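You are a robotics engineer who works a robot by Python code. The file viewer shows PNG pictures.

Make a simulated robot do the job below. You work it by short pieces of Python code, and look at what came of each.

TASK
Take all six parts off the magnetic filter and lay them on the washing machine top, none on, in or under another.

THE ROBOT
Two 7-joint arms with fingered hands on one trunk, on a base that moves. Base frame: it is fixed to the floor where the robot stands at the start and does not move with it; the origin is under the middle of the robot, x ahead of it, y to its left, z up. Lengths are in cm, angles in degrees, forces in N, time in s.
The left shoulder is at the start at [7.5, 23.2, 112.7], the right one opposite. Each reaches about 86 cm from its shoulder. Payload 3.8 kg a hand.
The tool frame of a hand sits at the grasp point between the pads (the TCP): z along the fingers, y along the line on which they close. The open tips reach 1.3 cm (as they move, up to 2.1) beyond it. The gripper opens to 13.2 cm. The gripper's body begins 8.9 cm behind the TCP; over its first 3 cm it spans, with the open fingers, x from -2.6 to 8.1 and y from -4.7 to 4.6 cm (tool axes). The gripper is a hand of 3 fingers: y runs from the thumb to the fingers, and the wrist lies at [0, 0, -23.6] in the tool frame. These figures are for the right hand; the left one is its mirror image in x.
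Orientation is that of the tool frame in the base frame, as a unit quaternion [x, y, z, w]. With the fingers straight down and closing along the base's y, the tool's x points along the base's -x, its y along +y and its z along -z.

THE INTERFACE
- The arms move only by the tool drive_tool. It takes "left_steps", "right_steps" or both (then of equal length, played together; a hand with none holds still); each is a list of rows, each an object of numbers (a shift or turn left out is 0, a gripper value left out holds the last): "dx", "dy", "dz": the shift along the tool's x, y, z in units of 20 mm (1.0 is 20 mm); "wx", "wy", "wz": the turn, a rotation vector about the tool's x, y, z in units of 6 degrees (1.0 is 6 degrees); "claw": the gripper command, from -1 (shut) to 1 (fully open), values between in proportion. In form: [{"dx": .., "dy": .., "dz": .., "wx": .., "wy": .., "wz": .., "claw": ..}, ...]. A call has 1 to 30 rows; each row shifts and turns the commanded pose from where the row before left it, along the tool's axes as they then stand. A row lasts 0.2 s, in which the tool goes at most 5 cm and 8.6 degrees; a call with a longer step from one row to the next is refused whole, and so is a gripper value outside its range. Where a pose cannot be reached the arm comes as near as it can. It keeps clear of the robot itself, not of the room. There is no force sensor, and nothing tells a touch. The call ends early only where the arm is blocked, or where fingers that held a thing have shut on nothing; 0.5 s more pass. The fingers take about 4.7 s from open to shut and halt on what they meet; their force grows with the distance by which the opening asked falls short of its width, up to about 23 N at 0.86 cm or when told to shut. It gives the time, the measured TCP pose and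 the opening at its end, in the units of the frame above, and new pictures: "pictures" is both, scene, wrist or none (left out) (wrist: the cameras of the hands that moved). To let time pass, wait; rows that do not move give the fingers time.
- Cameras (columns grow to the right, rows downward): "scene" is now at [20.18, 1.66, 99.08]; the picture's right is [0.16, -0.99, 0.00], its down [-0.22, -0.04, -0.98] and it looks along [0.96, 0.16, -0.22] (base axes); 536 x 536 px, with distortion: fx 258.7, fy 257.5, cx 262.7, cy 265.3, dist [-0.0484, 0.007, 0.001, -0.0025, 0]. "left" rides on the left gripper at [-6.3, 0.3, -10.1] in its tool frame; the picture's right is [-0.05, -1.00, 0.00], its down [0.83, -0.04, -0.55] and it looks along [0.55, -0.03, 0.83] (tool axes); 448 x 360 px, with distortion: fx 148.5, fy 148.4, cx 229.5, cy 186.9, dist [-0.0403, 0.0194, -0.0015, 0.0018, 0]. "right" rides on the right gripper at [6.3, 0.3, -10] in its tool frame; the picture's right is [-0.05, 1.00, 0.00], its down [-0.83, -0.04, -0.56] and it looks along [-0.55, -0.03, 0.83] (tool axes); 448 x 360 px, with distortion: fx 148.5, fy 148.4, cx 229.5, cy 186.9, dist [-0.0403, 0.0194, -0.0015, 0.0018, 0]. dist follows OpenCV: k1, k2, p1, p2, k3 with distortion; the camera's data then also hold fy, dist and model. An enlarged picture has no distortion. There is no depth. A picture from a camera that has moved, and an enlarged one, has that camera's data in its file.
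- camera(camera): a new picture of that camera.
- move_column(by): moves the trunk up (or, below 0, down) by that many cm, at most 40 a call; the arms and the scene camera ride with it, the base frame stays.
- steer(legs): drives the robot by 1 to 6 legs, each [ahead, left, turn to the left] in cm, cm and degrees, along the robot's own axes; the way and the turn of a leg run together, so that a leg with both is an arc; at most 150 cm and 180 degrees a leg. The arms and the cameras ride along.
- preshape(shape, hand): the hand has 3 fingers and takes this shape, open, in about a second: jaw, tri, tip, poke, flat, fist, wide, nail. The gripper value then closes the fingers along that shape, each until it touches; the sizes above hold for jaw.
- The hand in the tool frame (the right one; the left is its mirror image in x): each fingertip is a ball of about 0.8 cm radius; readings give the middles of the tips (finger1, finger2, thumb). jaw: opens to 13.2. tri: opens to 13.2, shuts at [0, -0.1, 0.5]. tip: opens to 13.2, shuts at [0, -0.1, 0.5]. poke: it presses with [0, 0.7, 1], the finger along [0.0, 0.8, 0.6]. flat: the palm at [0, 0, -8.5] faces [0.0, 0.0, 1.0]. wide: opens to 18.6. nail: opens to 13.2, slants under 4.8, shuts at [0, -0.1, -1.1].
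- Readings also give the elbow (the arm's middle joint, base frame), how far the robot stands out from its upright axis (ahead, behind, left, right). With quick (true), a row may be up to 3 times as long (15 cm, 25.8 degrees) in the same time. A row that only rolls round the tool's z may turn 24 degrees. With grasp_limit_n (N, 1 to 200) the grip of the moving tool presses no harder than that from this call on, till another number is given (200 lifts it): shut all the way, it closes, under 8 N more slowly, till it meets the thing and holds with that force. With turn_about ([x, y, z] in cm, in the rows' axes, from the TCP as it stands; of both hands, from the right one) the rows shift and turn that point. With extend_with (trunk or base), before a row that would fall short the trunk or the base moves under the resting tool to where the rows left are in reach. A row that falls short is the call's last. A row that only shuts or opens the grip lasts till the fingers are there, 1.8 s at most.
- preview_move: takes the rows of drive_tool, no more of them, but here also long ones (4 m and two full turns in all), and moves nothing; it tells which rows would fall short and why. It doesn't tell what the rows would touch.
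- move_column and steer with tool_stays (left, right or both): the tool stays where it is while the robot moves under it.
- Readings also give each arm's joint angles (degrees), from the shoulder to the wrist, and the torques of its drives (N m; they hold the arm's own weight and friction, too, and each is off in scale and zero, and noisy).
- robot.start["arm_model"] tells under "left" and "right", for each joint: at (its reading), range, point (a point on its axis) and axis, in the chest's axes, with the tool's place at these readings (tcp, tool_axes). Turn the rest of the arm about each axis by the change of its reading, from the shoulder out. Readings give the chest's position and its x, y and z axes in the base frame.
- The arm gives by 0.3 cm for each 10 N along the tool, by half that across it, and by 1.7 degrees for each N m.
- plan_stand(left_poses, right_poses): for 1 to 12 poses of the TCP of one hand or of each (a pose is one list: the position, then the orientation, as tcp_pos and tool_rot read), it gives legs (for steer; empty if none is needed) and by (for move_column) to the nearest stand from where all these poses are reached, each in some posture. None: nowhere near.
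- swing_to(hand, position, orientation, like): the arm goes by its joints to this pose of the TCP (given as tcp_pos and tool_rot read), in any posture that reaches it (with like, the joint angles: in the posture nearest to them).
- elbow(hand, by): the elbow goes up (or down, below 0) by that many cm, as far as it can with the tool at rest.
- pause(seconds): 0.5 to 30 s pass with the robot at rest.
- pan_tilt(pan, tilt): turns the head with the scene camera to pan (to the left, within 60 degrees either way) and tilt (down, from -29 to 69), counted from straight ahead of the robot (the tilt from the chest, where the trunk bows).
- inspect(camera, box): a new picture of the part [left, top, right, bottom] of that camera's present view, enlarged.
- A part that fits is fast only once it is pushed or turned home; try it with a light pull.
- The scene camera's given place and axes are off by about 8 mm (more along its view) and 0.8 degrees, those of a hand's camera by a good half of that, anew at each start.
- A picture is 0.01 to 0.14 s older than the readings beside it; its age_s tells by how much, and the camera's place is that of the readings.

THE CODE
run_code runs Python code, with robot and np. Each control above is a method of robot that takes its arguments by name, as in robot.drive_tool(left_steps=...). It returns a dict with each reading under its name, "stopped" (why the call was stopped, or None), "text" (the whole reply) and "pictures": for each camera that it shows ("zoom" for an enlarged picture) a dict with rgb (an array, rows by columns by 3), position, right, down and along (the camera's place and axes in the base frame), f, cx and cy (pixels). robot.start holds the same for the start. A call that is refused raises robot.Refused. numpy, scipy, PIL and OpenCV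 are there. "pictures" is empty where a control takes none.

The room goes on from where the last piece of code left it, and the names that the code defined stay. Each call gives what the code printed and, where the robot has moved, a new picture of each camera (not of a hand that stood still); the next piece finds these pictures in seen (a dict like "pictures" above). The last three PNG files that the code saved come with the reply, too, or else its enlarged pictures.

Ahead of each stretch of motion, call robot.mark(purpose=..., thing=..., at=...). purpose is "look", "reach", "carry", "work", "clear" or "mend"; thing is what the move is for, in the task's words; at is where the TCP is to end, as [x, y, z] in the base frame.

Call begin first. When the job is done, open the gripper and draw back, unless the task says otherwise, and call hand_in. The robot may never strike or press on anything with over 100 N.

Request:
begin()

```text
The code runs in /workdir/runs/start0.
time: 0.0
left_tcp_pos: [28.66, 23.6, 118.43]
left_tool_rot: [-0.001, 1.0, 0.0, -0.001]
left_opening: 13.19
left_shape: jaw
left_fingertips: [[-1.16, 7.4, 0.52], [1.2, 7.38, 0.49], [0.01, -7.52, 0.39]]
left_joint angles: [141.9, 89.3, -61.5, 119.7, -39.8, 114.7, -13.2]
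left_joint torques: [8.07, -1.85, 2.54, -2.1, -0.01, -0.02, -0.02]
left_elbow: [20.93, 48.74, 127.59]
right_tcp_pos: [36.37, -7.38, 110.09]
right_tool_rot: [0.0, 1.0, 0.001, 0.0]
right_opening: 13.18
right_shape: jaw
right_fingertips: [[1.22, 7.45, 0.54], [-1.19, 7.42, 0.52], [0.05, -7.49, 0.33]]
right_joint angles: [117.6, 49.8, -44.9, 112.4, 115.6, -115.2, 7.7]
right_joint torques: [13.43, 3.6, 4.66, -2.63, -0.08, -0.01, 0.05]
right_elbow: [37.21, -33.91, 120.02]
trunk travel left (down, up): [-40.6, 7.5]
robot x, y, heading: [0.03, 0.07, 0.0]
stands out: [44.6, 28.0, 55.4, 40.9]
chest position: [3.11, -0.04, 110.78]
chest axes: [[0.9206, 0.0, -0.3904], [0.0, 1.0, 0.0], [0.3904, 0.0, 0.9206]]
head pan, tilt: [9.2, 12.6]
at 0 s; pictures: scene, right, left
```

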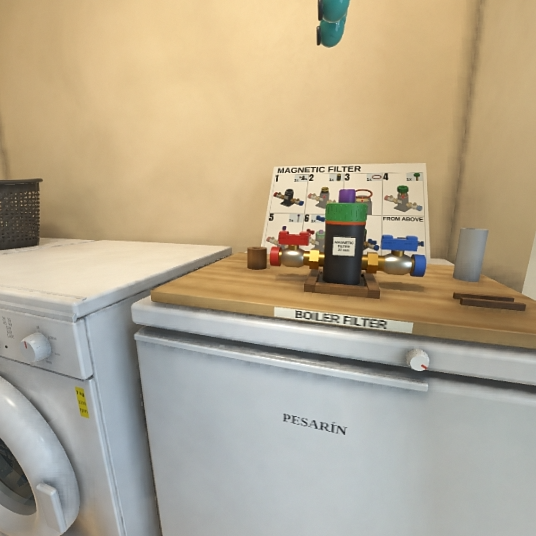

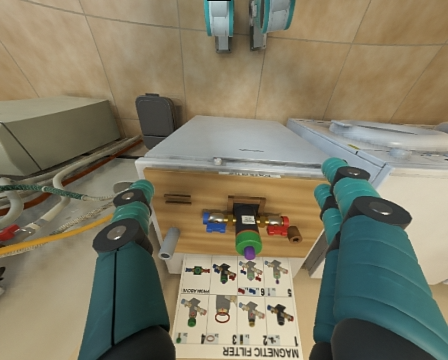

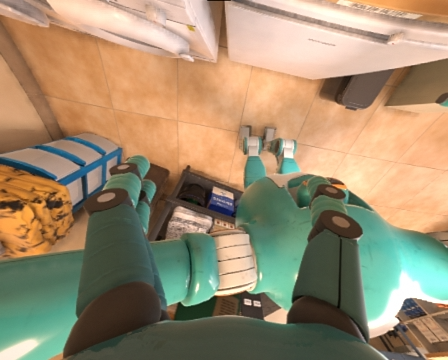

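```python
from PIL import Image
def save(p,name): Image.fromarray(np.asarray(p['rgb']).astype('uint8')).save(name)
r=robot.inspect(camera='scene',box=[255,150,445,340]); z1=r['pictures']['zoom']; save(z1,'z1.png')
r=robot.inspect(camera='scene',box=[265,158,355,248]); z2=r['pictures']['zoom']; save(z2,'z2.png')
r=robot.inspect(camera='scene',box=[340,158,430,248]); z3=r['pictures']['zoom']; save(z3,'z3.png')
print(r['text']); print({k:v for k,v in z1.items() if k!='rgb'}, z1['rgb'].shape)
print(robot.start.keys())
print(robot.start['arm_model'])
```

```text
5.62 times; it has an f, cx and cy of its own
{'position': array([20.18,  1.66, 99.08]), 'right': array([ 0.1602, -0.9871,  0.    ]), 'down': array([-0.2161, -0.0351, -0.9757]), 'along': array([ 0.9631,  0.1563, -0.219 ]), 'f': 701.2, 'cx': 21.1, 'cy': 326.6, 'age_s': 0.022} (536, 536, 3)
dict_keys(['stopped', 'text', 'time', 'left_tcp_pos', 'left_tool_rot', 'left_opening', 'left_shape', 'left_fingertips', 'left_joint angles', 'left_joint torques', 'left_elbow', 'right_tcp_pos', 'right_tool_rot', 'right_opening', 'right_shape', 'right_fingertips', 'right_joint angles', 'right_joint torques', 'right_elbow', 'trunk travel left (down, up)', 'robot x, y, heading', 'stands out', 'chest position', 'chest axes', 'head pan, tilt', 'pictures', 'arm_model'])
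{'left': {'at': [141.95, 89.32, -61.48, 119.74, -39.81, 114.74, -13.15], 'range': [[-66.0, 170.0], [-23.0, 147.0], [-147.0, 147.0], [2.0, 144.0], [-164.0, 164.0], [-115.0, 115.0], [-172.0, 172.0]], 'point': [[2.0, 17.39, 0.0], [3.26, 23.21, 3.48], [5.09, 31.32, 8.44], [9.77, 48.63, 22.45], [10.72, 41.57, 29.43], [11.27, 23.69, 38.89], [13.42, 23.68, 33.82]], 'axis': [[0.0, -0.9553, -0.2955], [-0.7875, -0.1822, 0.5888], [-0.1892, -0.8378, -0.5121], [0.972, -0.0857, -0.2188], [-0.0272, 0.8838, -0.4671], [0.8961, 0.2287, 0.3805], [-0.391, 0.0008, 0.9204]], 'slides': [False, False, False, False, False, False, False], 'tcp': [20.51, 23.67, 17.13], 'tool_axes': [[-0.9204, -0.0011, -0.391], [-0.0007, 1.0, -0.0012], [0.391, -0.0008, -0.9204]]}, 'right': {'at': [117.61, 49.77, -44.88, 112.41, 115.55, -115.17, 7.68], 'range': [[-66.0, 170.0], [-23.0, 147.0], [-147.0, 147.0], [2.0, 144.0], [-164.0, 164.0], [-115.0, 115.0], [-172.0, 172.0]], 'point': [[2.0, -17.39, 0.0], [3.81, -23.41, 2.85], [11.03, -27.27, 8.0], [27.91, -33.89, 21.76], [27.32, -25.53, 27.17], [21.71, -7.38, 34.14], [23.86, -7.38, 29.08]], 'axis': [[0.0, -0.9553, 0.2955], [0.4635, -0.2619, -0.8465], [0.7467, -0.399, 0.5322], [-0.6651, -0.4379, 0.6048], [-0.2771, 0.8969, 0.3447], [0.9125, 0.1332, 0.3868], [0.3903, 0.0003, -0.9207]], 'slides': [False, False, False, False, False, False, False], 'tcp': [30.93, -7.37, 12.38], 'tool_axes': [[-0.9207, 0.0005, -0.3903], [0.0003, 1.0, 0.0004], [0.3903, 0.0003, -0.9207]]}}
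at 0 s; pictures: z1.png, z2.png, z3.png
```

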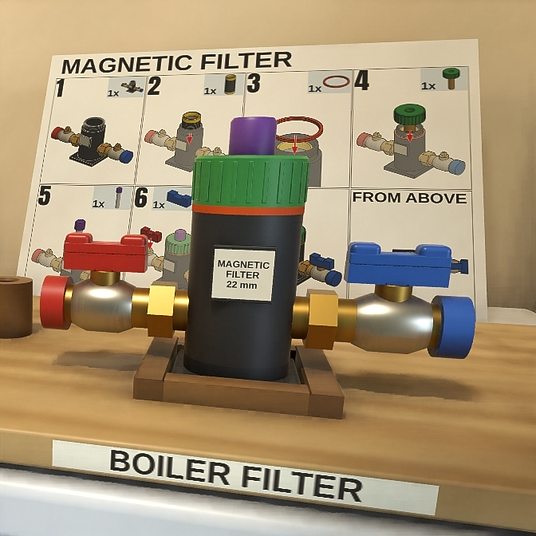

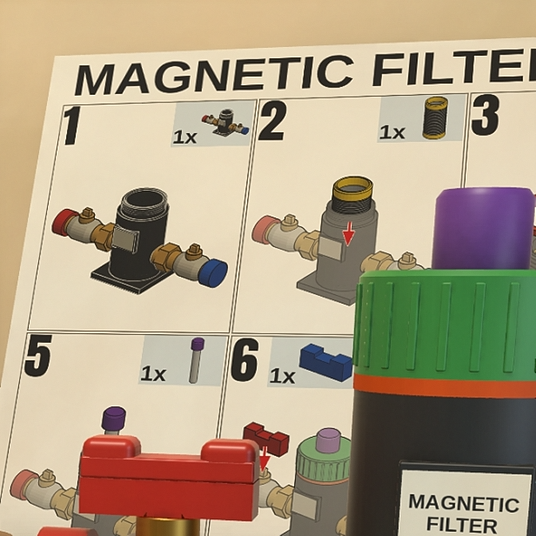

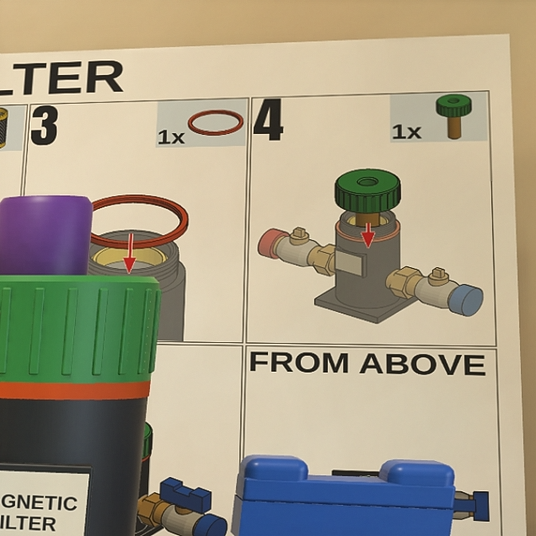

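```python
def zoom(cam,box,name,rot=False):
    r=robot.inspect(camera=cam,box=box); z=r['pictures']['zoom']
    im=Image.fromarray(np.asarray(z['rgb']).astype('uint8'))
    if rot: im=im.rotate(180)
    im.save(name); print(name,r['text'],{k:v for k,v in z.items() if k!='rgb'},z['rgb'].shape)
    return z
za=zoom('right',[165,250,305,360],'z1.png',True)
zb=zoom('right',[195,185,305,273],'z2.png',True)
zc=zoom('right',[205,250,280,310],'z3.png',True)
print({k:{a:b for a,b in v.items() if a!='rgb'} for k,v in robot.start['pictures'].items()})
```

```text
z1.png 3.13 times; it has an f, cx and cy of its own {'position': array([ 30.07,  -7.22, 120.25]), 'right': array([ 5.130e-02,  9.987e-01, -6.000e-04]), 'down': array([ 0.8306, -0.0424,  0.5553]), 'along': array([ 0.5546, -0.0291, -0.8316]), 'f': 464.2, 'cx': 207.4, 'cy': -197.6, 'age_s': 0.045} (358, 448, 3)
z2.png 3.99 times; it has an f, cx and cy of its own {'position': array([ 30.07,  -7.22, 120.25]), 'right': array([ 5.130e-02,  9.987e-01, -6.000e-04]), 'down': array([ 0.8306, -0.0424,  0.5553]), 'along': array([ 0.5546, -0.0291, -0.8316]), 'f': 592.6, 'cx': 141.0, 'cy': 7.7, 'age_s': 0.045} (358, 448, 3)
z3.png 5.73 times; it has an f, cx and cy of its own {'position': array([ 30.07,  -7.22, 120.25]), 'right': array([ 5.130e-02,  9.987e-01, -6.000e-04]), 'down': array([ 0.8306, -0.0424,  0.5553]), 'along': array([ 0.5546, -0.0291, -0.8316]), 'f': 851.4, 'cx': 149.0, 'cy': -365.3, 'age_s': 0.045} (358, 448, 3)
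{'scene': {'position': array([20.18,  1.66, 99.08]), 'right': array([ 0.1602, -0.9871,  0.    ]), 'down': array([-0.2161, -0.0351, -0.9757]), 'along': array([ 0.9631,  0.1563, -0.219 ]), 'f': 258.7, 'cx': 262.7, 'cy': 265.3, 'fy': 257.5, 'dist': array([-0.0484,  0.007 ,  0.001 , -0.0025,  0.    ]), 'model': 'radial', 'age_s': 0.022}, 'right': {'position': array([ 30.07,  -7.22, 120.25]), 'right': array([ 5.130e-02,  9.987e-01, -6.000e-04]), 'down': array([ 0.8306, -0.0424,  0.5553]), 'along': array([ 0.5546, -0.0291, -0.8316]), 'f': 148.5, 'cx': 229.5, 'cy': 186.9, 'fy': 148.4, 'dist': array([-0.0403,  0.0194, -0.0015,  0.0018,  0.    ]), 'model': 'radial', 'age_s': 0.045}, 'left': {'position': array([ 35.  ,  23.99, 128.56]), 'right': array([ 0.0545, -0.9985,  0.0014]), 'down': array([-0.8308, -0.0445,  0.5548]), 'along': array([-0.5539, -0.0314, -0.8319]), 'f': 148.5, 'cx': 229.5, 'cy': 186.9, 'fy': 148.4, 'dist': array([-0.0403,  0.0194, -0.0015,  0.0018,  0.    ]), 'model': 'radial', 'age_s': 0.045}}
at 0 s; pictures: z1.png, z2.png, z3.png
```

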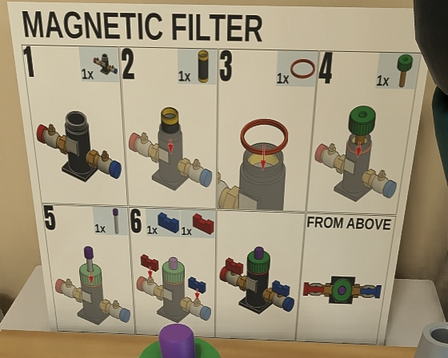

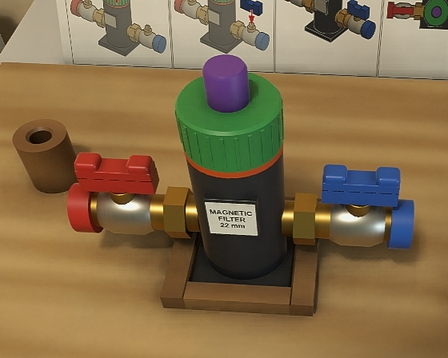

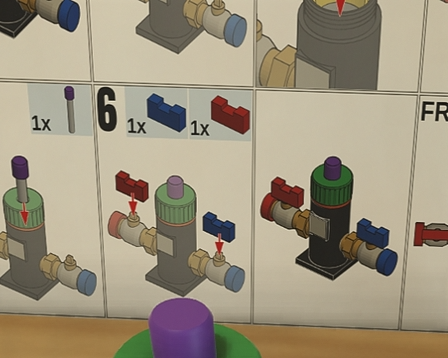

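```python
za=zoom('scene',[275,180,315,220],'z1.png')
zb=zoom('scene',[345,180,385,220],'z2.png')
zc=zoom('scene',[383,170,428,215],'z3.png')
```

```text
z1.png 13.12 times; it has an f, cx and cy of its own {'position': array([20.18,  1.66, 99.08]), 'right': array([ 0.1602, -0.9871,  0.    ]), 'down': array([-0.2161, -0.0351, -0.9757]), 'along': array([ 0.9631,  0.1563, -0.219 ]), 'f': 3393.1, 'cx': -159.5, 'cy': 1134.4, 'age_s': 0.022} (536, 536, 3)
z2.png 12.81 times; it has an f, cx and cy of its own {'position': array([20.18,  1.66, 99.08]), 'right': array([ 0.1602, -0.9871,  0.    ]), 'down': array([-0.2161, -0.0351, -0.9757]), 'along': array([ 0.9631,  0.1563, -0.219 ]), 'f': 3312.8, 'cx': -1064.0, 'cy': 1122.1, 'age_s': 0.022} (536, 536, 3)
z3.png 11.07 times; it has an f, cx and cy of its own {'position': array([20.18,  1.66, 99.08]), 'right': array([ 0.1602, -0.9871,  0.    ]), 'down': array([-0.2161, -0.0351, -0.9757]), 'along': array([ 0.9631,  0.1563, -0.219 ]), 'f': 2863.3, 'cx': -1354.1, 'cy': 1099.3, 'age_s': 0.022} (536, 536, 3)
at 0 s; pictures: z1.png, z2.png, z3.png
```

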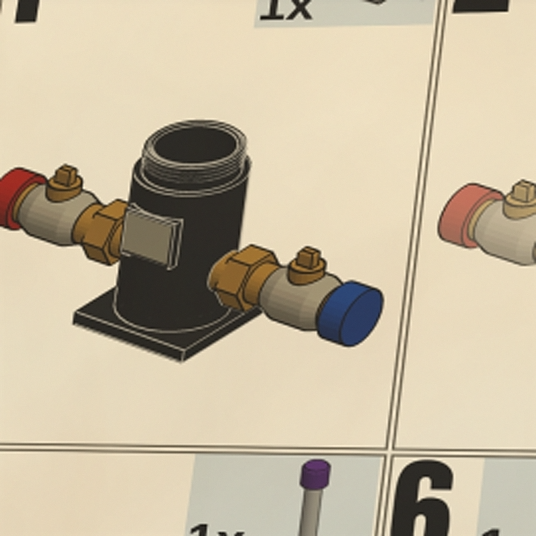

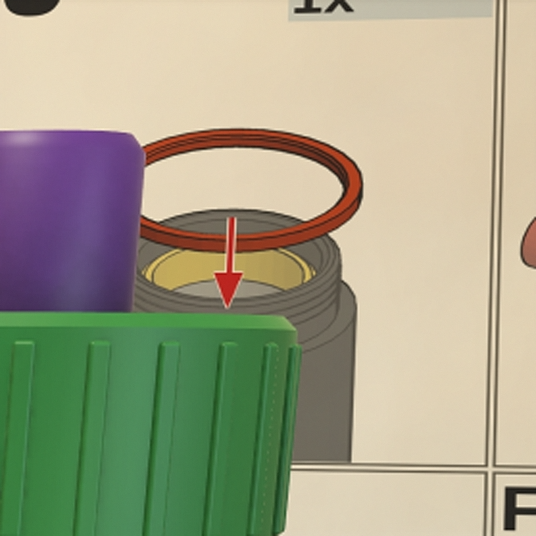

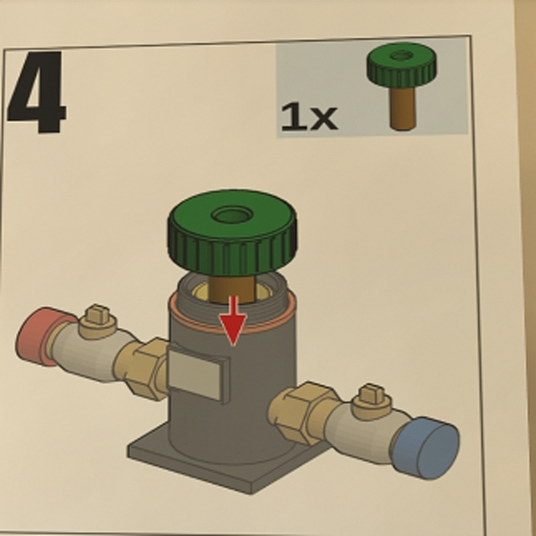

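```python
za=zoom('right',[205,295,255,345],'z1.png',True)
zb=zoom('right',[235,295,295,345],'z2.png',True)
zc=zoom('right',[178,255,238,295],'z3.png',True)
```

```text
z1.png 6.88 times; it has an f, cx and cy of its own {'position': array([ 30.07,  -7.22, 120.25]), 'right': array([ 5.130e-02,  9.987e-01, -6.000e-04]), 'down': array([ 0.8306, -0.0424,  0.5553]), 'along': array([ 0.5546, -0.0291, -0.8316]), 'f': 1022.2, 'cx': 222.5, 'cy': -759.8, 'age_s': 0.045} (358, 448, 3)
z2.png 6.89 times; it has an f, cx and cy of its own {'position': array([ 30.07,  -7.22, 120.25]), 'right': array([ 5.130e-02,  9.987e-01, -6.000e-04]), 'down': array([ 0.8306, -0.0424,  0.5553]), 'along': array([ 0.5546, -0.0291, -0.8316]), 'f': 1023.8, 'cx': -24.4, 'cy': -761.1, 'age_s': 0.045} (358, 448, 3)
z3.png 7.30 times; it has an f, cx and cy of its own {'position': array([ 30.07,  -7.22, 120.25]), 'right': array([ 5.130e-02,  9.987e-01, -6.000e-04]), 'down': array([ 0.8306, -0.0424,  0.5553]), 'along': array([ 0.5546, -0.0291, -0.8316]), 'f': 1084.6, 'cx': 385.7, 'cy': -476.9, 'age_s': 0.045} (358, 448, 3)
at 0 s; pictures: z1.png, z2.png, z3.png
```

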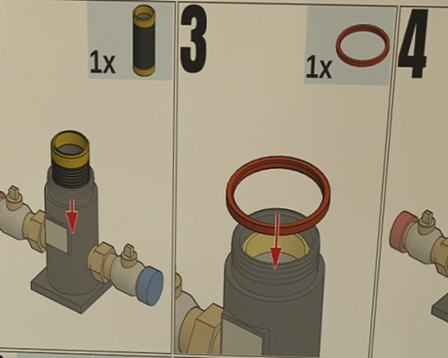

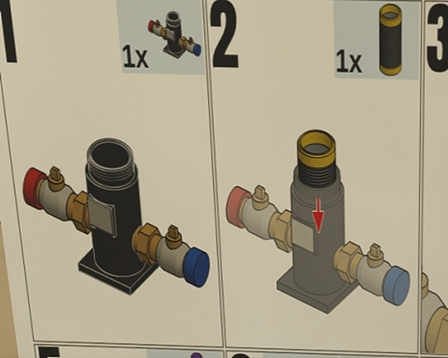

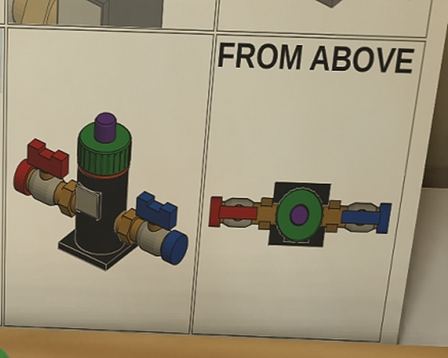

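```python
import cv2
from scipy.spatial.transform import Rotation as Rot
def ray(p,u,v):
    fx=p['f']; fy=p.get('fy',fx)
    if 'dist' in p and p['dist'] is not None:
        K=np.array([[fx,0,p['cx']],[0,fy,p['cy']],[0,0,1]])
        xy=cv2.undistortPointsIter(np.array([[[u,v]]],float),K,np.array(p['dist'],float),None,None,(3,100,1e-9))[0,0]
    else: xy=np.array([(u-p['cx'])/fx,(v-p['cy'])/fy])
    d=xy[0]*np.array(p['right'])+xy[1]*np.array(p['down'])+np.array(p['along'])
    return np.array(p['position'],float),d/np.linalg.norm(d)
def proj(p,X):
    X=np.atleast_2d(np.array(X,float))-np.array(p['position'])
    c=np.stack([X@np.array(p['right']),X@np.array(p['down']),X@np.array(p['along'])],1)
    fx=p['f']; fy=p.get('fy',fx)
    K=np.array([[fx,0,p['cx']],[0,fy,p['cy']],[0,0,1]])
    d=np.array(p['dist'],float) if 'dist' in p else np.zeros(5)
    uv,_=cv2.projectPoints(c,np.zeros(3),np.zeros(3),K,d)
    return uv[:,0]
def tri(*rs):
    A=np.zeros((3,3));b=np.zeros(3)
    for o,d in rs:
        M=np.eye(3)-np.outer(d,d);A+=M;b+=M@o
    X=np.linalg.solve(A,b)
    e=[np.linalg.norm(np.cross(X-o,d)) for o,d in rs]
    return X.round(2),np.round(e,2)
def onz(p,u,v,z):
    o,d=ray(p,u,v);return (o+d*(z-o[2])/d[2]).round(2)
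def onx(p,u,v,x):
    o,d=ray(p,u,v);return (o+d*(x-o[0])/d[0]).round(2)
S1=zoom('scene',[260,185,370,295],'z1.png')
S2=zoom('scene',[320,185,430,295],'z2.png')
R1=zoom('right',[198,190,298,270],'z3.png')
```

```text
z1.png 4.78 times; it has an f, cx and cy of its own {'position': array([20.18,  1.66, 99.08]), 'right': array([ 0.1602, -0.9871,  0.    ]), 'down': array([-0.2161, -0.0351, -0.9757]), 'along': array([ 0.9631,  0.1563, -0.219 ]), 'f': 1236.3, 'cx': 13.5, 'cy': 391.8, 'age_s': 0.022} (536, 536, 3)
z2.png 4.66 times; it has an f, cx and cy of its own {'position': array([20.18,  1.66, 99.08]), 'right': array([ 0.1602, -0.9871,  0.    ]), 'down': array([-0.2161, -0.0351, -0.9757]), 'along': array([ 0.9631,  0.1563, -0.219 ]), 'f': 1206.3, 'cx': -268.7, 'cy': 390.9, 'age_s': 0.022} (536, 536, 3)
z3.png 4.39 times; it has an f, cx and cy of its own {'position': array([ 30.07,  -7.22, 120.25]), 'right': array([ 5.130e-02,  9.987e-01, -6.000e-04]), 'down': array([ 0.8306, -0.0424,  0.5553]), 'along': array([ 0.5546, -0.0291, -0.8316]), 'f': 652.6, 'cx': 141.7, 'cy': -13.8, 'age_s': 0.045} (358, 448, 3)
at 0 s; pictures: z1.png, z2.png, z3.png
```

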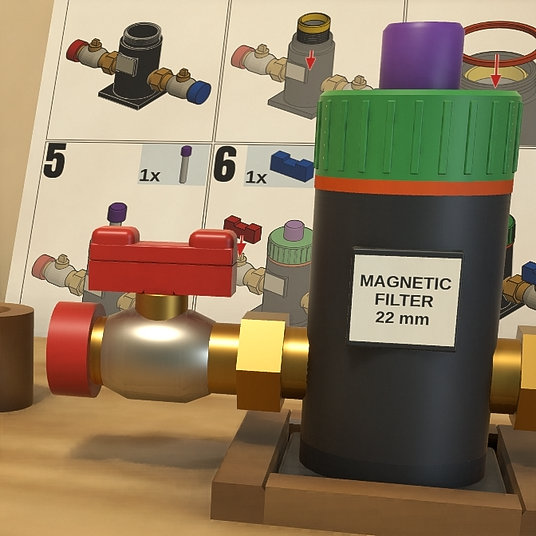

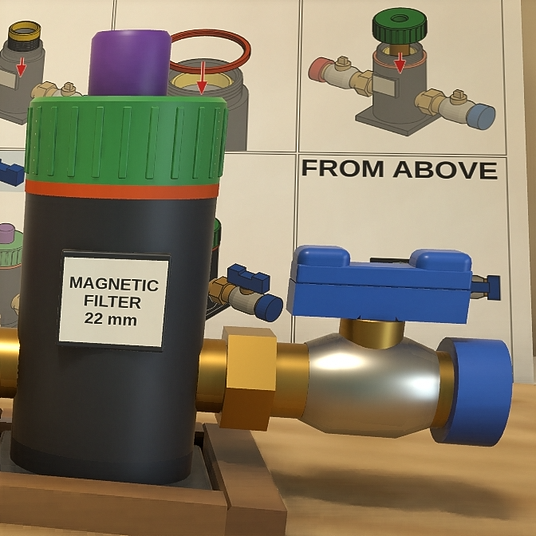

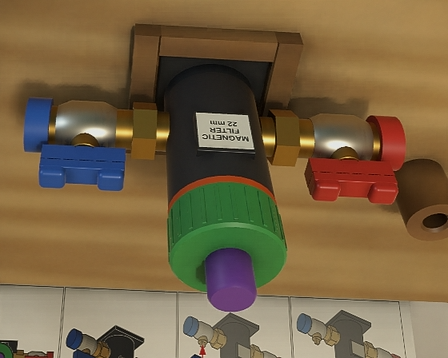

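```python
pts={'labTL':(S1,353,255,249,149),'labTR':(S1,461,259,198,147),'labBL':(S1,349,342,246,114),'labBR':(S1,455,347,197,113),
'frameBL':(S1,211,519,302,33),'frameTL':(S1,212,484,303,44),'redBL':(S1,89,290,394,161),'redBR':(S1,232,296,310,158),
'blueBL':(S2,292,315,124,148),'blueBR':(S2,467,323,42,145),'purple':(S1,424,24,232,294)}
for k,(p,u,v,a,b) in pts.items(): print(k,tri(ray(p,u,v),ray(R1,a,b)))
W1=zoom('scene',[0,130,268,398],'z1.png')
W2=zoom('right',[280,100,448,300],'z2.png')
W3=zoom('scene',[400,200,536,336],'z3.png')
```

```text
labTL (array([58.26, -2.55, 94.94]), array([0.12, 0.12]))
labTR (array([57.9 , -5.49, 94.95]), array([0.03, 0.03]))
labBL (array([58.07, -2.48, 92.36]), array([0.03, 0.03]))
labBR (array([57.79, -5.43, 92.37]), array([0.04, 0.04]))
frameBL (array([56.17,  1.57, 87.23]), array([0.1, 0.1]))
frameTL (array([56.25,  1.5 , 88.27]), array([0.02, 0.02]))
redBL (array([61.19,  6.02, 93.46]), array([0.29, 0.29]))
redBR (array([60.87,  1.16, 93.34]), array([0.14, 0.14]))
blueBL (array([59.81, -9.75, 93.11]), array([0.09, 0.09]))
blueBR (array([ 59.36, -14.64,  93.07]), array([0.09, 0.09]))
purple (array([ 60.94,  -4.37, 101.78]), array([0.04, 0.04]))
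z1.png 1.89 times; it has an f, cx and cy of its own {'position': array([20.18,  1.66, 99.08]), 'right': array([ 0.1602, -0.9871,  0.    ]), 'down': array([-0.2161, -0.0351, -0.9757]), 'along': array([ 0.9631,  0.1563, -0.219 ]), 'f': 489.3, 'cx': 523.5, 'cy': 271.6, 'age_s': 0.022} (536, 536, 3)
z2.png 1.76 times; it has an f, cx and cy of its own {'position': array([ 30.07,  -7.22, 120.25]), 'right': array([ 5.130e-02,  9.987e-01, -6.000e-04]), 'down': array([ 0.8306, -0.0424,  0.5553]), 'along': array([ 0.5546, -0.0291, -0.8316]), 'f': 261.3, 'cx': 32.9, 'cy': 154.8, 'age_s': 0.045} (358, 448, 3)
z3.png 3.54 times; it has an f, cx and cy of its own {'position': array([20.18,  1.66, 99.08]), 'right': array([ 0.1602, -0.9871,  0.    ]), 'down': array([-0.2161, -0.0351, -0.9757]), 'along': array([ 0.9631,  0.1563, -0.219 ]), 'f': 915.8, 'cx': -495.0, 'cy': 259.1, 'age_s': 0.022} (536, 536, 3)
at 0 s; pictures: z1.png, z2.png, z3.png
```

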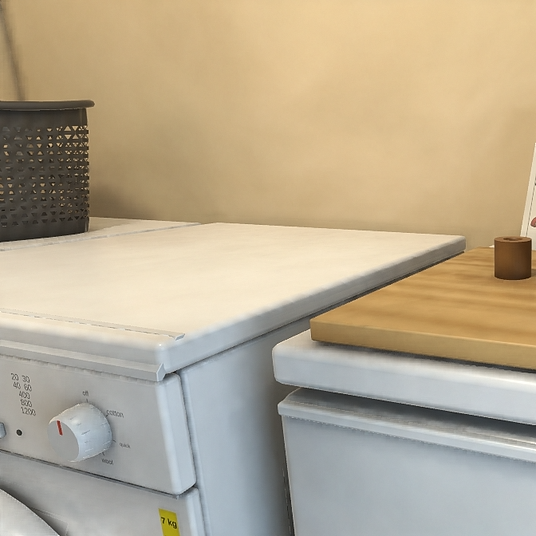

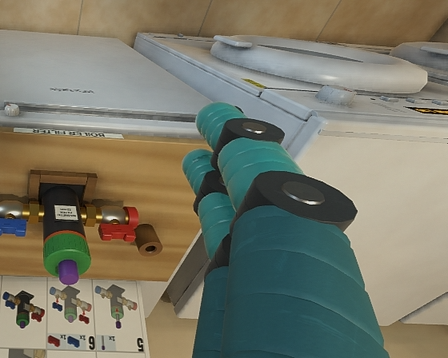

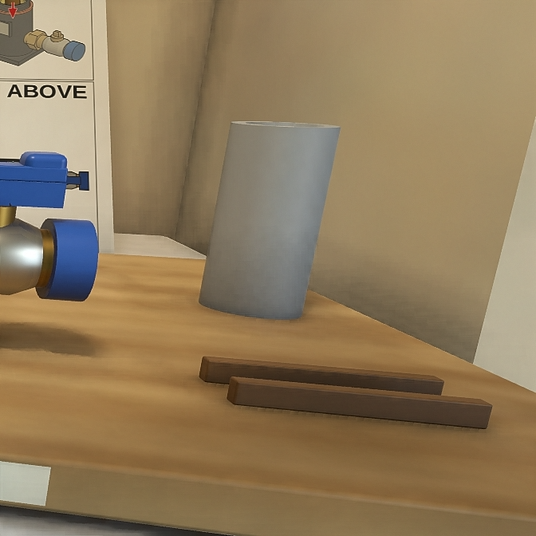

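```python
P0=robot.start['pictures']
print('feet',onz(P0['right'],222,52,3),onz(P0['right'],258,50,3), onz(P0['left'],245,127,3),onz(P0['left'],270,128,3))
print(tri(ray(P0['right'],222,52),ray(P0['left'],270,128)),tri(ray(P0['right'],258,50),ray(P0['left'],245,127)))
print('fridge bottom',onz(P0['right'],196,116,3),onz(P0['right'],284,125,3))
print('board corners',onz(W1,311,319,87.2),onz(P0['right'],145,168,87.2),onz(P0['right'],163,252,87.2),onz(P0['right'],305,257,87.2))
print('washer corner',tri(ray(W1,163,345),ray(W2,313,112)))
for z in (84,85,86): print(z,onz(W1,163,345,z),onz(W1,464,237,z),onz(W1,215,223,z),onz(W1,0,318,z),onz(W1,0,250,z))
print('sheet',tri(ray(P0['scene'],275,165),ray(P0['right'],304,360)),tri(ray(S1,55,158),ray(R1,330,345)))
print('brown',onz(P0['scene'],257,268,87.2),'grey',onz(W3,250,312,87.2))
L1=zoom('left',[120,0,330,120],'z1.png')
W4=zoom('right',[350,130,448,208],'z2.png')
W5=zoom('scene',[10,280,130,400],'z3.png')
```

```text
feet [ 11.26 -10.95   3.  ] [11.52 10.47  3.  ] [9.88 9.99 3.  ] [ 10.26 -10.26   3.  ]
(array([ 10.35, -10.95,   0.7 ]), array([0.54, 0.54])) (array([11.19, 10.2 ,  5.73]), array([0.76, 0.76]))
fridge bottom [ 45.3  -32.46   3.  ] [54.8  32.15  3.  ]
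board corners [53.24 23.7  87.2 ] [ 45.38 -29.2   87.2 ] [ 81.18 -35.74  87.2 ] [87.37 19.97 87.2 ]
washer corner (array([47.14, 30.7 , 86.94]), array([0.07, 0.07]))
84 [53.72 37.91 84.  ] [116.58  29.69  84.  ] [129.31  98.27  84.  ] [57.51 60.19 84.  ] [ 88.86 105.72  84.  ]
85 [51.5  35.51 85.  ] [110.19  27.83  85.  ] [122.08  91.86  85.  ] [55.04 56.31 85.  ] [84.31 98.82 85.  ]
86 [49.27 33.1  86.  ] [103.79  25.97  86.  ] [114.84  85.46  86.  ] [52.56 52.43 86.  ] [79.75 91.91 86.  ]
sheet (array([101.44,  11.63, 112.07]), array([0.64, 0.64])) (array([76.95,  6.27, 96.59]), array([2.72, 2.72]))
brown [69.79 10.87 87.2 ] grey [ 66.82 -26.33  87.2 ]
z1.png 2.09 times; it has an f, cx and cy of its own {'position': array([ 35.  ,  23.99, 128.56]), 'right': array([ 0.0545, -0.9985,  0.0014]), 'down': array([-0.8308, -0.0445,  0.5548]), 'along': array([-0.5539, -0.0314, -0.8319]), 'f': 311.0, 'cx': 234.5, 'cy': 395.2, 'age_s': 0.045} (358, 448, 3)
z2.png 4.51 times; it has an f, cx and cy of its own {'position': array([ 30.07,  -7.22, 120.25]), 'right': array([ 5.130e-02,  9.987e-01, -6.000e-04]), 'down': array([ 0.8306, -0.0424,  0.5553]), 'along': array([ 0.5546, -0.0291, -0.8316]), 'f': 669.9, 'cx': -539.9, 'cy': 260.2, 'age_s': 0.045} (358, 448, 3)
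z3.png 4.12 times; it has an f, cx and cy of its own {'position': array([20.18,  1.66, 99.08]), 'right': array([ 0.1602, -0.9871,  0.    ]), 'down': array([-0.2161, -0.0351, -0.9757]), 'along': array([ 0.9631,  0.1563, -0.219 ]), 'f': 1065.3, 'cx': 1087.1, 'cy': -54.0, 'age_s': 0.022} (536, 536, 3)
at 0 s; pictures: z1.png, z2.png, z3.png
```

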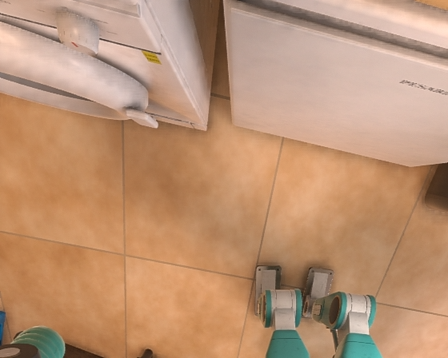

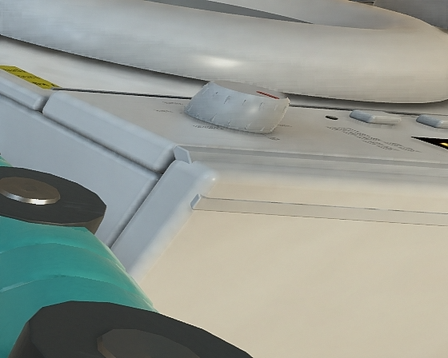

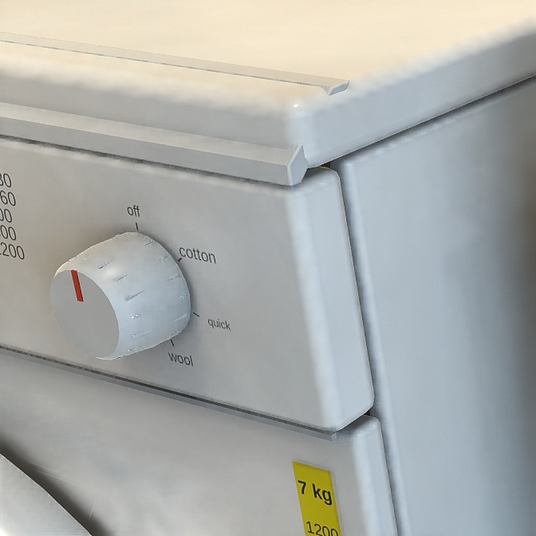

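```python
print(tri(ray(W5,349,84),ray(W4,193,209)),tri(ray(W5,329,90),ray(W4,199,196)),tri(ray(W5,302,146),ray(W4,176,159)),tri(ray(W5,73,271),ray(W4,277,98)),tri(ray(W5,81,301),ray(W4,258,92)))
for z in (85,85.5,86): print(z,onz(W5,349,84,z),onz(W5,0,33,z),onz(W4,193,209,z),onz(W4,447,224,z))
from scipy.optimize import least_squares
AM=robot.start['arm_model']
def fk(hand,q,full=False):
    m=AM[hand];R=np.eye(3);t=np.zeros(3);pts=[]
    for i in range(7):
        p=np.array(m['point'][i]);a=np.array(m['axis'][i]);a=a/np.linalg.norm(a)
        pts.append(R@p+t)
        Ri=Rot.from_rotvec(a*np.radians(q[i]-m['at'][i])).as_matrix()
        t=t+R@(p-Ri@p);R=R@Ri
    P=R@np.array(m['tcp'])+t;T=R@np.array(m['tool_axes']).T
    return (P,T,np.array(pts)) if full else (P,T)
st=robot.start
CA=np.array(st['chest axes']).T;CP=np.array(st['chest position'])
P,T=fk('left',st['left_joint angles']);print(CP+CA@P,(CA@T).round(2))
def frame(z,y):
    z=np.array(z,float);z/=np.linalg.norm(z);y=np.array(y,float);y=y-z*(y@z);y/=np.linalg.norm(y)
    return np.stack([np.cross(y,z),y,z],1)
def quat(R): return Rot.from_matrix(R).as_quat().round(5).tolist()
def Rz(a): return Rot.from_euler('z',a,degrees=True).as_matrix()
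def Rx(a): return Rot.from_euler('x',a,degrees=True).as_matrix()
def Ry(a): return Rot.from_euler('y',a,degrees=True).as_matrix()
RV=frame([0,0,-1],[1,0,0])
yaw=-5.5
LP=[[61.6,3.6,94.3]+quat(Rz(yaw)@RV),[60.2,-12.3,94.3]+quat(Rz(yaw)@RV),[60.2,-12.3,104]+quat(Rz(yaw)@RV),[60.9,-4.3,110]+quat(Rz(yaw)@RV),[60,40,87]+quat(Rz(yaw)@RV),[72,52,87]+quat(Rz(yaw)@RV)]
print(robot.plan_stand(left_poses=LP)['text'])
print(robot.plan_stand(left_poses=LP,right_poses=[[60.9,-4.3,94]+quat(Rz(yaw)@frame([1,0,-0.2],[0,1,0]))])['text'])
```

```text
(array([51.49, 33.88, 86.1 ]), array([0.4, 0.4])) (array([50.57, 33.72, 86.19]), array([0.34, 0.34])) (array([48.83, 33.05, 84.79]), array([0.12, 0.12])) (array([47.39, 41.86, 80.27]), array([0.38, 0.38])) (array([47.42, 41.86, 79.1 ]), array([0.39, 0.39]))
85 [53.77 35.73 85.  ] [57.04 56.38 85.  ] [52.12 35.77 85.  ] [53.99 51.82 85.  ]
85.5 [52.58 34.52 85.5 ] [55.73 54.43 85.5 ] [51.81 35.16 85.5 ] [53.65 50.98 85.5 ]
86 [51.39 33.31 86.  ] [54.42 52.49 86.  ] [51.5  34.55 86.  ] [53.31 50.14 86.  ]
[ 28.69655678  23.61077076 118.52985488] [[-1. -0. -0.]
 [-0.  1. -0.]
 [ 0. -0. -1.]]
legs: [[15.0, 7.5, 0.0], [0.0, 0.0, -30.0]]
by: 0.0
legs: [[15.0, 7.5, 0.0], [0.0, 0.0, -30.0]]
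by: 0.0
at 0 s; pictures: scene
```

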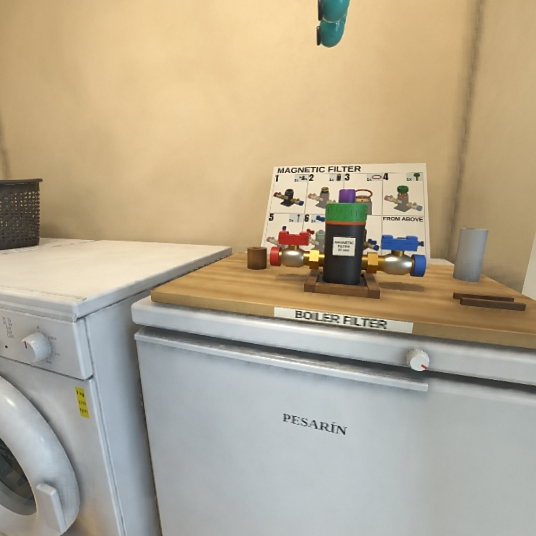

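```python
def chest(bx,by,h,dz=0): return np.array([bx,by,dz])+Rz(h)@CP, Rz(h)@CA
rng=np.random.default_rng(0)
def ik(hand,P,R,cp,ca,q0=None,n=6):
    m=AM[hand];lo,hi=np.array(m['range']).T
    Pc=ca.T@(np.array(P)-cp);Rc=ca.T@R
    out=[]
    for k in range(n):
        s=np.array(q0 if q0 is not None else m['at']) if k==0 else lo+(hi-lo)*rng.uniform(.15,.85,7)
        s=np.clip(s,lo+.5,hi-.5)
        def f(q):
            p,t=fk(hand,q)
            return np.r_[p-Pc,Rot.from_matrix(t.T@Rc).as_rotvec()*30,0.05*((q-(lo+hi)/2)/((hi-lo)/2))**3]
        r=least_squares(f,s,bounds=(lo,hi),max_nfev=60)
        e=np.linalg.norm(r.fun[:6]);mg=np.min(np.minimum(r.x-lo,hi-r.x))
        out.append((round(e,2),round(mg),r.x.round().astype(int).tolist()))
    out.sort(key=lambda a:(a[0]>0.1,a[0] if a[0]>0.1 else -a[1]))
    return out[0]
tests={'red':([61.6,3.6,94.3],Rz(yaw)@RV),'blue':([60.2,-12.3,94.3],Rz(yaw)@RV),'blueup':([60.2,-12.3,103],Rz(yaw)@RV),'top':([60.9,-4.3,110],Rz(yaw)@RV),
'mag':([60.9,-4.3,101],Rz(yaw)@Rx(-55)@RV),'magup':([60.9,-4.3,113],Rz(yaw)@Rx(-55)@RV),'w1':([60,42,86],Rz(yaw)@RV),'w2':([74,52,87],Rz(yaw)@Rx(35)@RV)}
for b in [(17,0,0),(19,2,-8),(20,6,-15)]:
    cp,ca=chest(*b);print(b)
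    for k,(P,R) in tests.items(): print('  ',k,ik('left',P,R,cp,ca,n=1))
```

```text
(17, 0, 0)
   red (np.float64(0.0), 25, [116, 48, -74, 106, -80, 90, -102])
   blue (np.float64(0.0), 33, [130, 22, -86, 82, -72, 82, -100])
   blueup (np.float64(0.0), 26, [138, 24, -83, 77, -64, 89, -104])
   top (np.float64(0.0), 20, [142, 38, -82, 84, -59, 95, -108])
   mag (np.float64(0.0), 31, [88, 57, -48, 113, -70, 55, -117])
   magup (np.float64(0.0), 37, [104, 59, -47, 107, -59, 61, -113])
   w1 (np.float64(0.0), 18, [49, 95, -29, 110, -87, 84, -154])
   w2 (np.float64(0.0), 19, [109, 78, -102, 83, -108, 82, -153])
(19, 2, -8)
   red (np.float64(0.0), 28, [117, 56, -77, 115, -78, 87, -93])
   blue (np.float64(0.0), 34, [129, 29, -86, 91, -72, 81, -90])
   blueup (np.float64(0.0), 27, [137, 31, -83, 86, -64, 88, -94])
   top (np.float64(0.0), 21, [142, 45, -81, 93, -58, 94, -98])
   mag (np.float64(0.0), 20, [86, 68, -48, 124, -73, 47, -108])
   magup (np.float64(0.0), 27, [100, 69, -43, 117, -61, 57, -103])
   w1 (np.float64(0.0), 22, [-17, 97, 33, 118, -86, 80, -150])
   w2 (np.float64(0.0), 26, [101, 93, -95, 97, -111, 86, -146])
(20, 6, -15)
   red (np.float64(0.0), 25, [123, 59, -85, 119, -75, 81, -86])
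   blue (np.float64(0.0), 34, [129, 31, -87, 92, -72, 81, -85])
   blueup (np.float64(0.0), 27, [137, 33, -84, 87, -64, 88, -88])
   top (np.float64(0.0), 21, [142, 47, -81, 95, -58, 94, -91])
   mag (np.float64(0.0), 15, [85, 72, -49, 129, -81, 44, -96])
   magup (np.float64(0.0), 21, [100, 73, -42, 123, -67, 55, -93])
   w1 (np.float64(0.0), 12, [63, 129, -67, 132, -77, 55, -148])
   w2 (np.float64(0.0), 26, [88, 103, -83, 108, -111, 89, -139])
at 0 s; pictures: none, as the robot has not moved
```

```python
robot.mark(purpose='reach',thing='magnetic filter',at=[45.7,23.6,118.4])
st=robot.steer(legs=[[17,0,0]]);print(st['text'])
```

```text
time: 2.0
left_tcp_pos: [45.77, 23.62, 118.54]
left_tool_rot: [0.0, 1.0, 0.0, 0.0]
left_opening: 13.19
left_shape: jaw
left_fingertips: [[-1.16, 7.4, 0.52], [1.2, 7.38, 0.49], [0.01, -7.52, 0.39]]
left_joint angles: [141.9, 89.3, -61.5, 119.7, -39.8, 114.7, -13.2]
left_joint torques: [8.15, -2.04, 2.55, -2.18, -0.04, -0.02, -0.03]
left_elbow: [38.17, 48.71, 127.36]
right_tcp_pos: [53.38, -7.46, 110.14]
right_tool_rot: [0.0, 1.0, 0.001, 0.0]
right_opening: 13.18
right_shape: jaw
right_fingertips: [[1.22, 7.45, 0.54], [-1.19, 7.42, 0.52], [0.05, -7.49, 0.33]]
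right_joint angles: [117.6, 49.8, -44.9, 112.4, 115.6, -115.2, 7.7]
right_joint torques: [13.64, 3.66, 4.63, -2.67, -0.1, 0.01, 0.04]
right_elbow: [54.33, -34.16, 119.85]
trunk travel left (down, up): [-40.6, 7.5]
robot x, y, heading: [17.0, -0.04, -0.1]
stands out: [44.5, 28.0, 55.4, 40.9]
chest position: [20.2, 0.09, 110.73]
chest axes: [[0.9208, -0.0014, -0.39], [0.0015, 1.0, 0.0], [0.39, -0.0006, 0.9208]]
head pan, tilt: [9.2, 12.6]
at 2 s; pictures: scene, right, left
```

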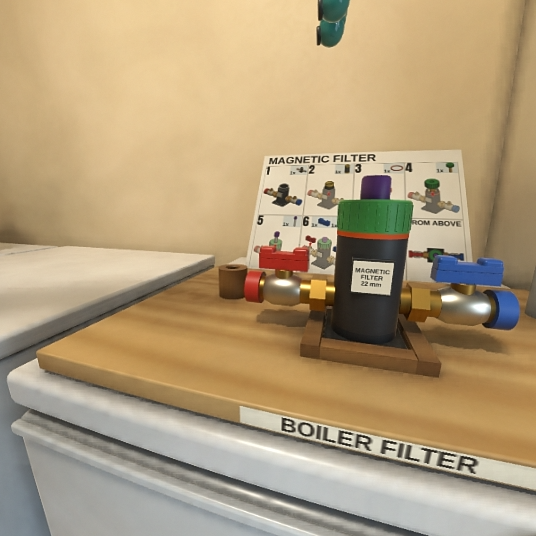

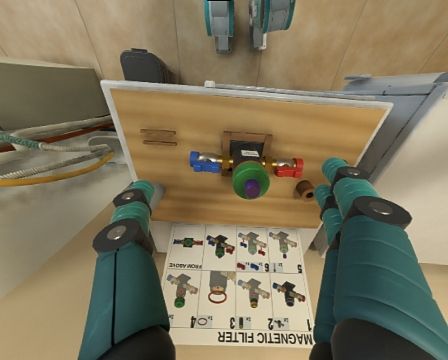

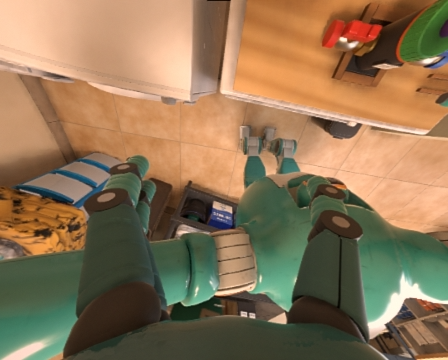

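```python
P1=dict(seen)
def zoom(cam,box,name,rot=False):
    r=robot.inspect(camera=cam,box=[int(b) for b in box]); z=r['pictures']['zoom']
    im=Image.fromarray(np.asarray(z['rgb']).astype('uint8'))
    if name: im.save(name)
    return z
S3=zoom('scene',[240,190,420,370],'z1.png')
R2=zoom('right',[185,120,310,220],'z2.png')
L2=zoom('left',[315,0,448,106],'z3.png')
print({k:v['position'] for k,v in P1.items()})
```

```text
{'scene': array([37.22,  1.62, 99.09]), 'right': array([ 47.11,  -7.12, 120.25]), 'left': array([ 52.01,  23.92, 128.55])}
at 2 s; pictures: z1.png, z2.png, z3.png
```

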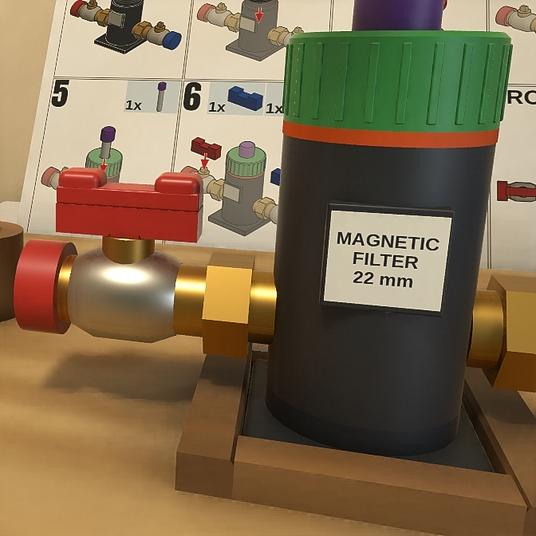

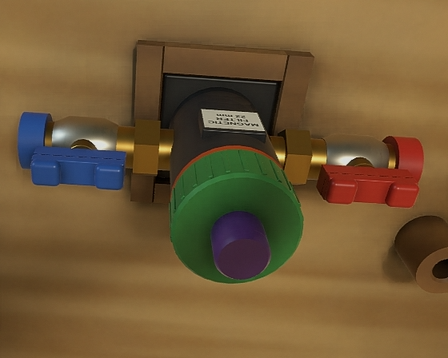

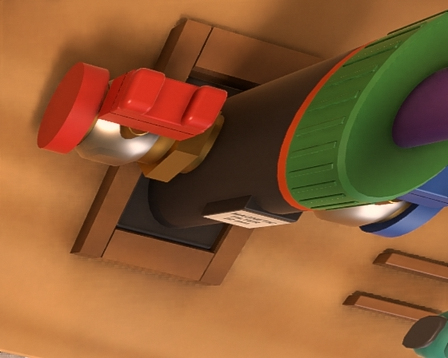

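```python
S4=zoom('scene',[240,225,330,315],'z1.png')
S5=zoom('scene',[420,235,525,340],'z2.png')
S6=zoom('scene',[325,165,425,265],'z3.png')
```

```text
at 2 s; pictures: z1.png, z2.png, z3.png
```

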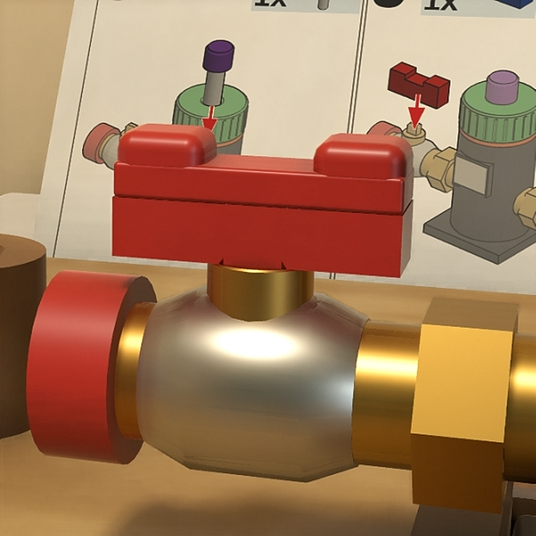

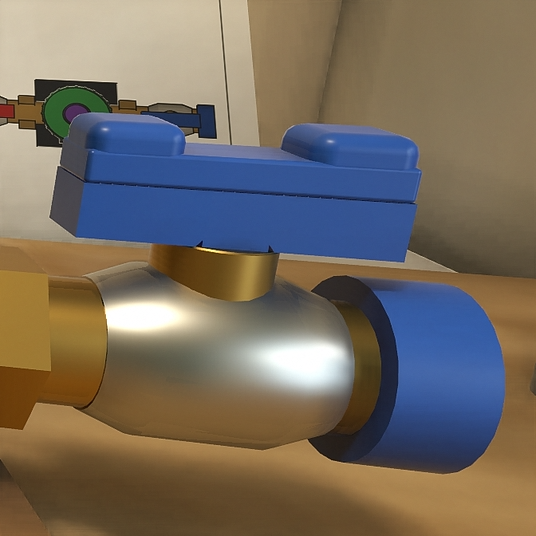

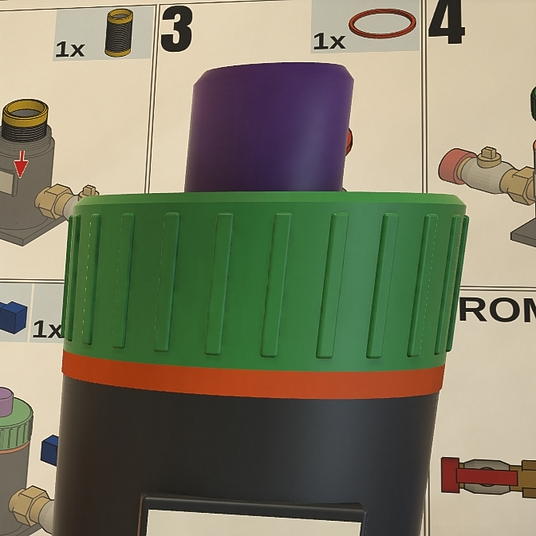

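```python
OBS=[]  # (name, cam, pic, u, v)
def ob(n,*a):
    for c,p,u,v in a: OBS.append((n,c,p,u,v))
s,r_,l='scene','right','left'
ob('labTL',(s,S1,353,255),(r_,R1,249,149),(s,S3,331,210),(r_,R2,265,131),(l,L2,243,209))
ob('labTR',(s,S1,461,259),(r_,R1,198,147),(s,S3,450,218),(r_,R2,204,126),(l,L2,292,223))
ob('labBL',(s,S1,349,342),(r_,R1,246,114),(s,S3,323,303),(r_,R2,257,113),(l,L2,203,216))
ob('labBR',(s,S1,455,347),(r_,R1,197,113),(s,S3,440,311),(r_,R2,201,109),(l,L2,252,228))
ob('frTL',(s,S1,212,484),(r_,R1,303,44),(s,S3,176,446),(r_,R2,314,56),(l,L2,71,252))
ob('frBL',(s,S1,211,519),(r_,R1,302,33),(s,S3,176,489))
ob('frTR',(r_,R1,134,35),(r_,R2,137,41),(l,L2,219,285),(s,P1['scene'],441,363))
ob('redBL',(s,S1,89,290),(r_,R1,394,161),(s,S4,112,255),(r_,R2,413,171))
ob('redBR',(s,S1,232,296),(r_,R1,310,158),(s,S4,400,277),(r_,R2,323,166),(l,L2,178,140))
ob('blueBL',(s,S2,292,315),(r_,R1,124,148),(s,S5,78,235),(r_,R2,126,152))
ob('blueBR',(s,S2,467,323),(r_,R1,42,145),(s,S5,405,261),(r_,R2,36,147))
ob('wstrip',(s,W5,349,84),(r_,W4,193,209))
ob('wknob',(s,W5,73,271),(r_,W4,277,98))
ob('sheetTL',(s,P0['scene'],275,165),(s,P1['scene'],264.5,155.5),(r_,P1['right'],313,346))
ob('sheetTR',(s,P0['scene'],426,163),(s,P1['scene'],461,150),(r_,P1['right'],164,343))
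OBS=[o for o in OBS if not(o[0].startswith('sheet') and o[1]=='right')]
KNOWN={}
CAL={c:np.zeros(6) for c in('scene','right','left')}
def corr(p,c,e=None):
    e=CAL[c] if e is None else e
    A=np.stack([p['right'],p['down'],p['along']],1)
    q={k:v for k,v in p.items()}
    q['position']=np.array(p['position'])+A@e[:3]
    B=A@Rot.from_rotvec(np.radians(e[3:])).as_matrix()
    q['right'],q['down'],q['along']=B.T
    return q
def ba(verbose=True):
    names=sorted({o[0] for o in OBS}-set(KNOWN))
    X0=[tri(*[ray(o[2],o[3],o[4]) for o in OBS if o[0]==n])[0] for n in names]
    cams=['scene','right','left']
    sig=np.r_[[.4,.4,.7,.5,.5,.5],[.25,.25,.4,.3,.3,.3],[.25,.25,.4,.3,.3,.3]]
    pre=[]
    for n,c,p,u,v in OBS:
        A=np.stack([p['right'],p['down'],p['along']],1);o,d=ray(p,u,v);pre.append((n,cams.index(c),A,o,A.T@d))
    def f(x):
        res=[x[:18]/sig];Rs=[Rot.from_rotvec(np.radians(x[6*i+3:6*i+6])).as_matrix() for i in range(3)]
        for n,i,A,o,dc in pre:
            X=KNOWN[n] if n in KNOWN else x[18+3*names.index(n):21+3*names.index(n)]
            w=X-(o+A@x[6*i:6*i+3]);d=A@Rs[i]@dc
            res.append(np.cross(w,d)/np.hypot(0.06,0.002*np.linalg.norm(w)))
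        return np.concatenate(res)
    r=least_squares(f,np.r_[np.zeros(18),np.ravel(X0)],loss='soft_l1',f_scale=2)
    for i,c in enumerate(cams): CAL[c]=r.x[6*i:6*i+6]
    X={n:r.x[18+3*i:21+3*i] for i,n in enumerate(names)}
    if verbose:
        for c in cams: print(c,CAL[c].round(2))
        for n in names: print(n,X[n].round(2))
        e=np.linalg.norm(r.fun[18:].reshape(-1,3),axis=1)
        print('rms',e.mean().round(2),[(o[0],o[1],round(float(k),1)) for o,k in zip(OBS,e) if k>2])
    return X
X=ba()
```

```text
scene [-0.03 -0.42 -1.29 -0.05 -0.41 -0.4 ]
right [ 0.   -0.12  0.11  0.04  0.22 -0.16]
left [ 0.01 -0.18 -0.09  0.09 -0.   -0.05]
blueBL [58.7  -9.53 93.89]
blueBR [ 58.18 -14.31  93.88]
frBL [55.55  1.57 87.71]
frTL [55.6   1.56 88.83]
frTR [54.29 -8.75 88.87]
labBL [57.21 -2.4  93.01]
labBR [56.83 -5.37 93.1 ]
labTL [57.2  -2.42 95.66]
labTR [56.81 -5.37 95.66]
redBL [60.56  6.07 93.94]
redBR [60.    1.21 93.93]
sheetTL [102.79  12.22 112.58]
sheetTR [ 97.52 -29.8  112.19]
wknob [47.14 43.08 79.78]
wstrip [51.2  34.61 85.99]
rms 0.7 [('labTL', 'right', 2.6), ('frTL', 'scene', 2.1), ('frTL', 'left', 2.2)]
at 2 s; pictures: none, as the robot has not moved
```

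```python
cS=lambda p:corr(p,'scene');cR=lambda p:corr(p,'right');cL=lambda p:corr(p,'left')
print('red back',onz(cS(S4),410,262,93.93),'blue back',onz(cS(S5),50,217,93.89))
print('red h',onx(cS(S4),405,181,60.0),onx(cS(S4),370,136,60.9))
print('purple top',tri(ray(cS(S6),275,70),ray(cR(R2),242,253),ray(cR(R1),232,294),ray(cS(S1),424,24)))
def circ(c,r,z,n=90):
    t=np.linspace(0,2*np.pi,n);return np.stack([c[0]+r*np.cos(t),c[1]+r*np.sin(t),z+0*t],1)
def sil(p,u,v,c):
    o,d=ray(p,u,v);t=((np.array(c[:2])-o[:2])@d[:2])/(d[:2]@d[:2]);Q=o+t*d
    return round(float(np.cross(np.r_[d[:2],0]/np.linalg.norm(d[:2]),np.r_[Q[:2]-c[:2],0])[2]),2),round(float(Q[2]),2)
def fitc(p,uv,z):
    Q=np.array([onz(p,u,v,z) for u,v in uv])[:,:2]
    r=least_squares(lambda x:np.linalg.norm(Q-x[:2],axis=1)-x[2],np.r_[Q.mean(0),2]);return r.x.round(2),np.abs(r.fun).max().round(2)
C=np.array([60.15,-4.25])
for n,u,v in [('purL',193,86),('purR',354,80),('purL0',185,190),('purR0',343,190),('lidL',72,212),('lidR',467,218),('lidLb',63,348),('lidRb',446,362),('ringL',62,360),('ringR',443,378),('ringLb',62,374),('ringRb',442,388),('bodyL',61,400),('bodyR',437,400)]: print(n,sil(cS(S6),u,v,C))
for z in (99.6,100.0): print(fitc(cR(R2),[(171,230),(303,222),(237,283),(190,265),(285,262)],z))
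print(fitc(cR(R2),[(215,255),(270,252),(243,279),(242,228)],102.3))
```

```text
red back [60.95  1.05 93.93] blue back [59.97 -9.68 93.89]
red h [60.    1.2  95.46] [60.9   1.78 96.01]
purple top (array([ 59.63,  -4.25, 102.44]), array([0.05, 0.08, 0.07, 0.08]))
purL (1.17, 102.3)
purR (-1.25, 102.3)
purL0 (1.15, 100.61)
purR0 (-1.27, 100.59)
lidL (2.97, 100.25)
lidR (-3.07, 100.14)
lidLb (2.97, 97.9)
lidRb (-3.05, 97.89)
ringL (2.97, 97.68)
ringR (-3.03, 97.64)
ringLb (2.96, 97.44)
ringRb (-3.04, 97.48)
bodyL (2.94, 96.97)
bodyR (-2.99, 97.28)
(array([60.37, -4.13,  3.02]), np.float64(0.11))
(array([60.12, -4.19,  2.96]), np.float64(0.11))
(array([59.81, -4.28,  1.22]), np.float64(0.08))
at 2 s; pictures: none, as the robot has not moved
```

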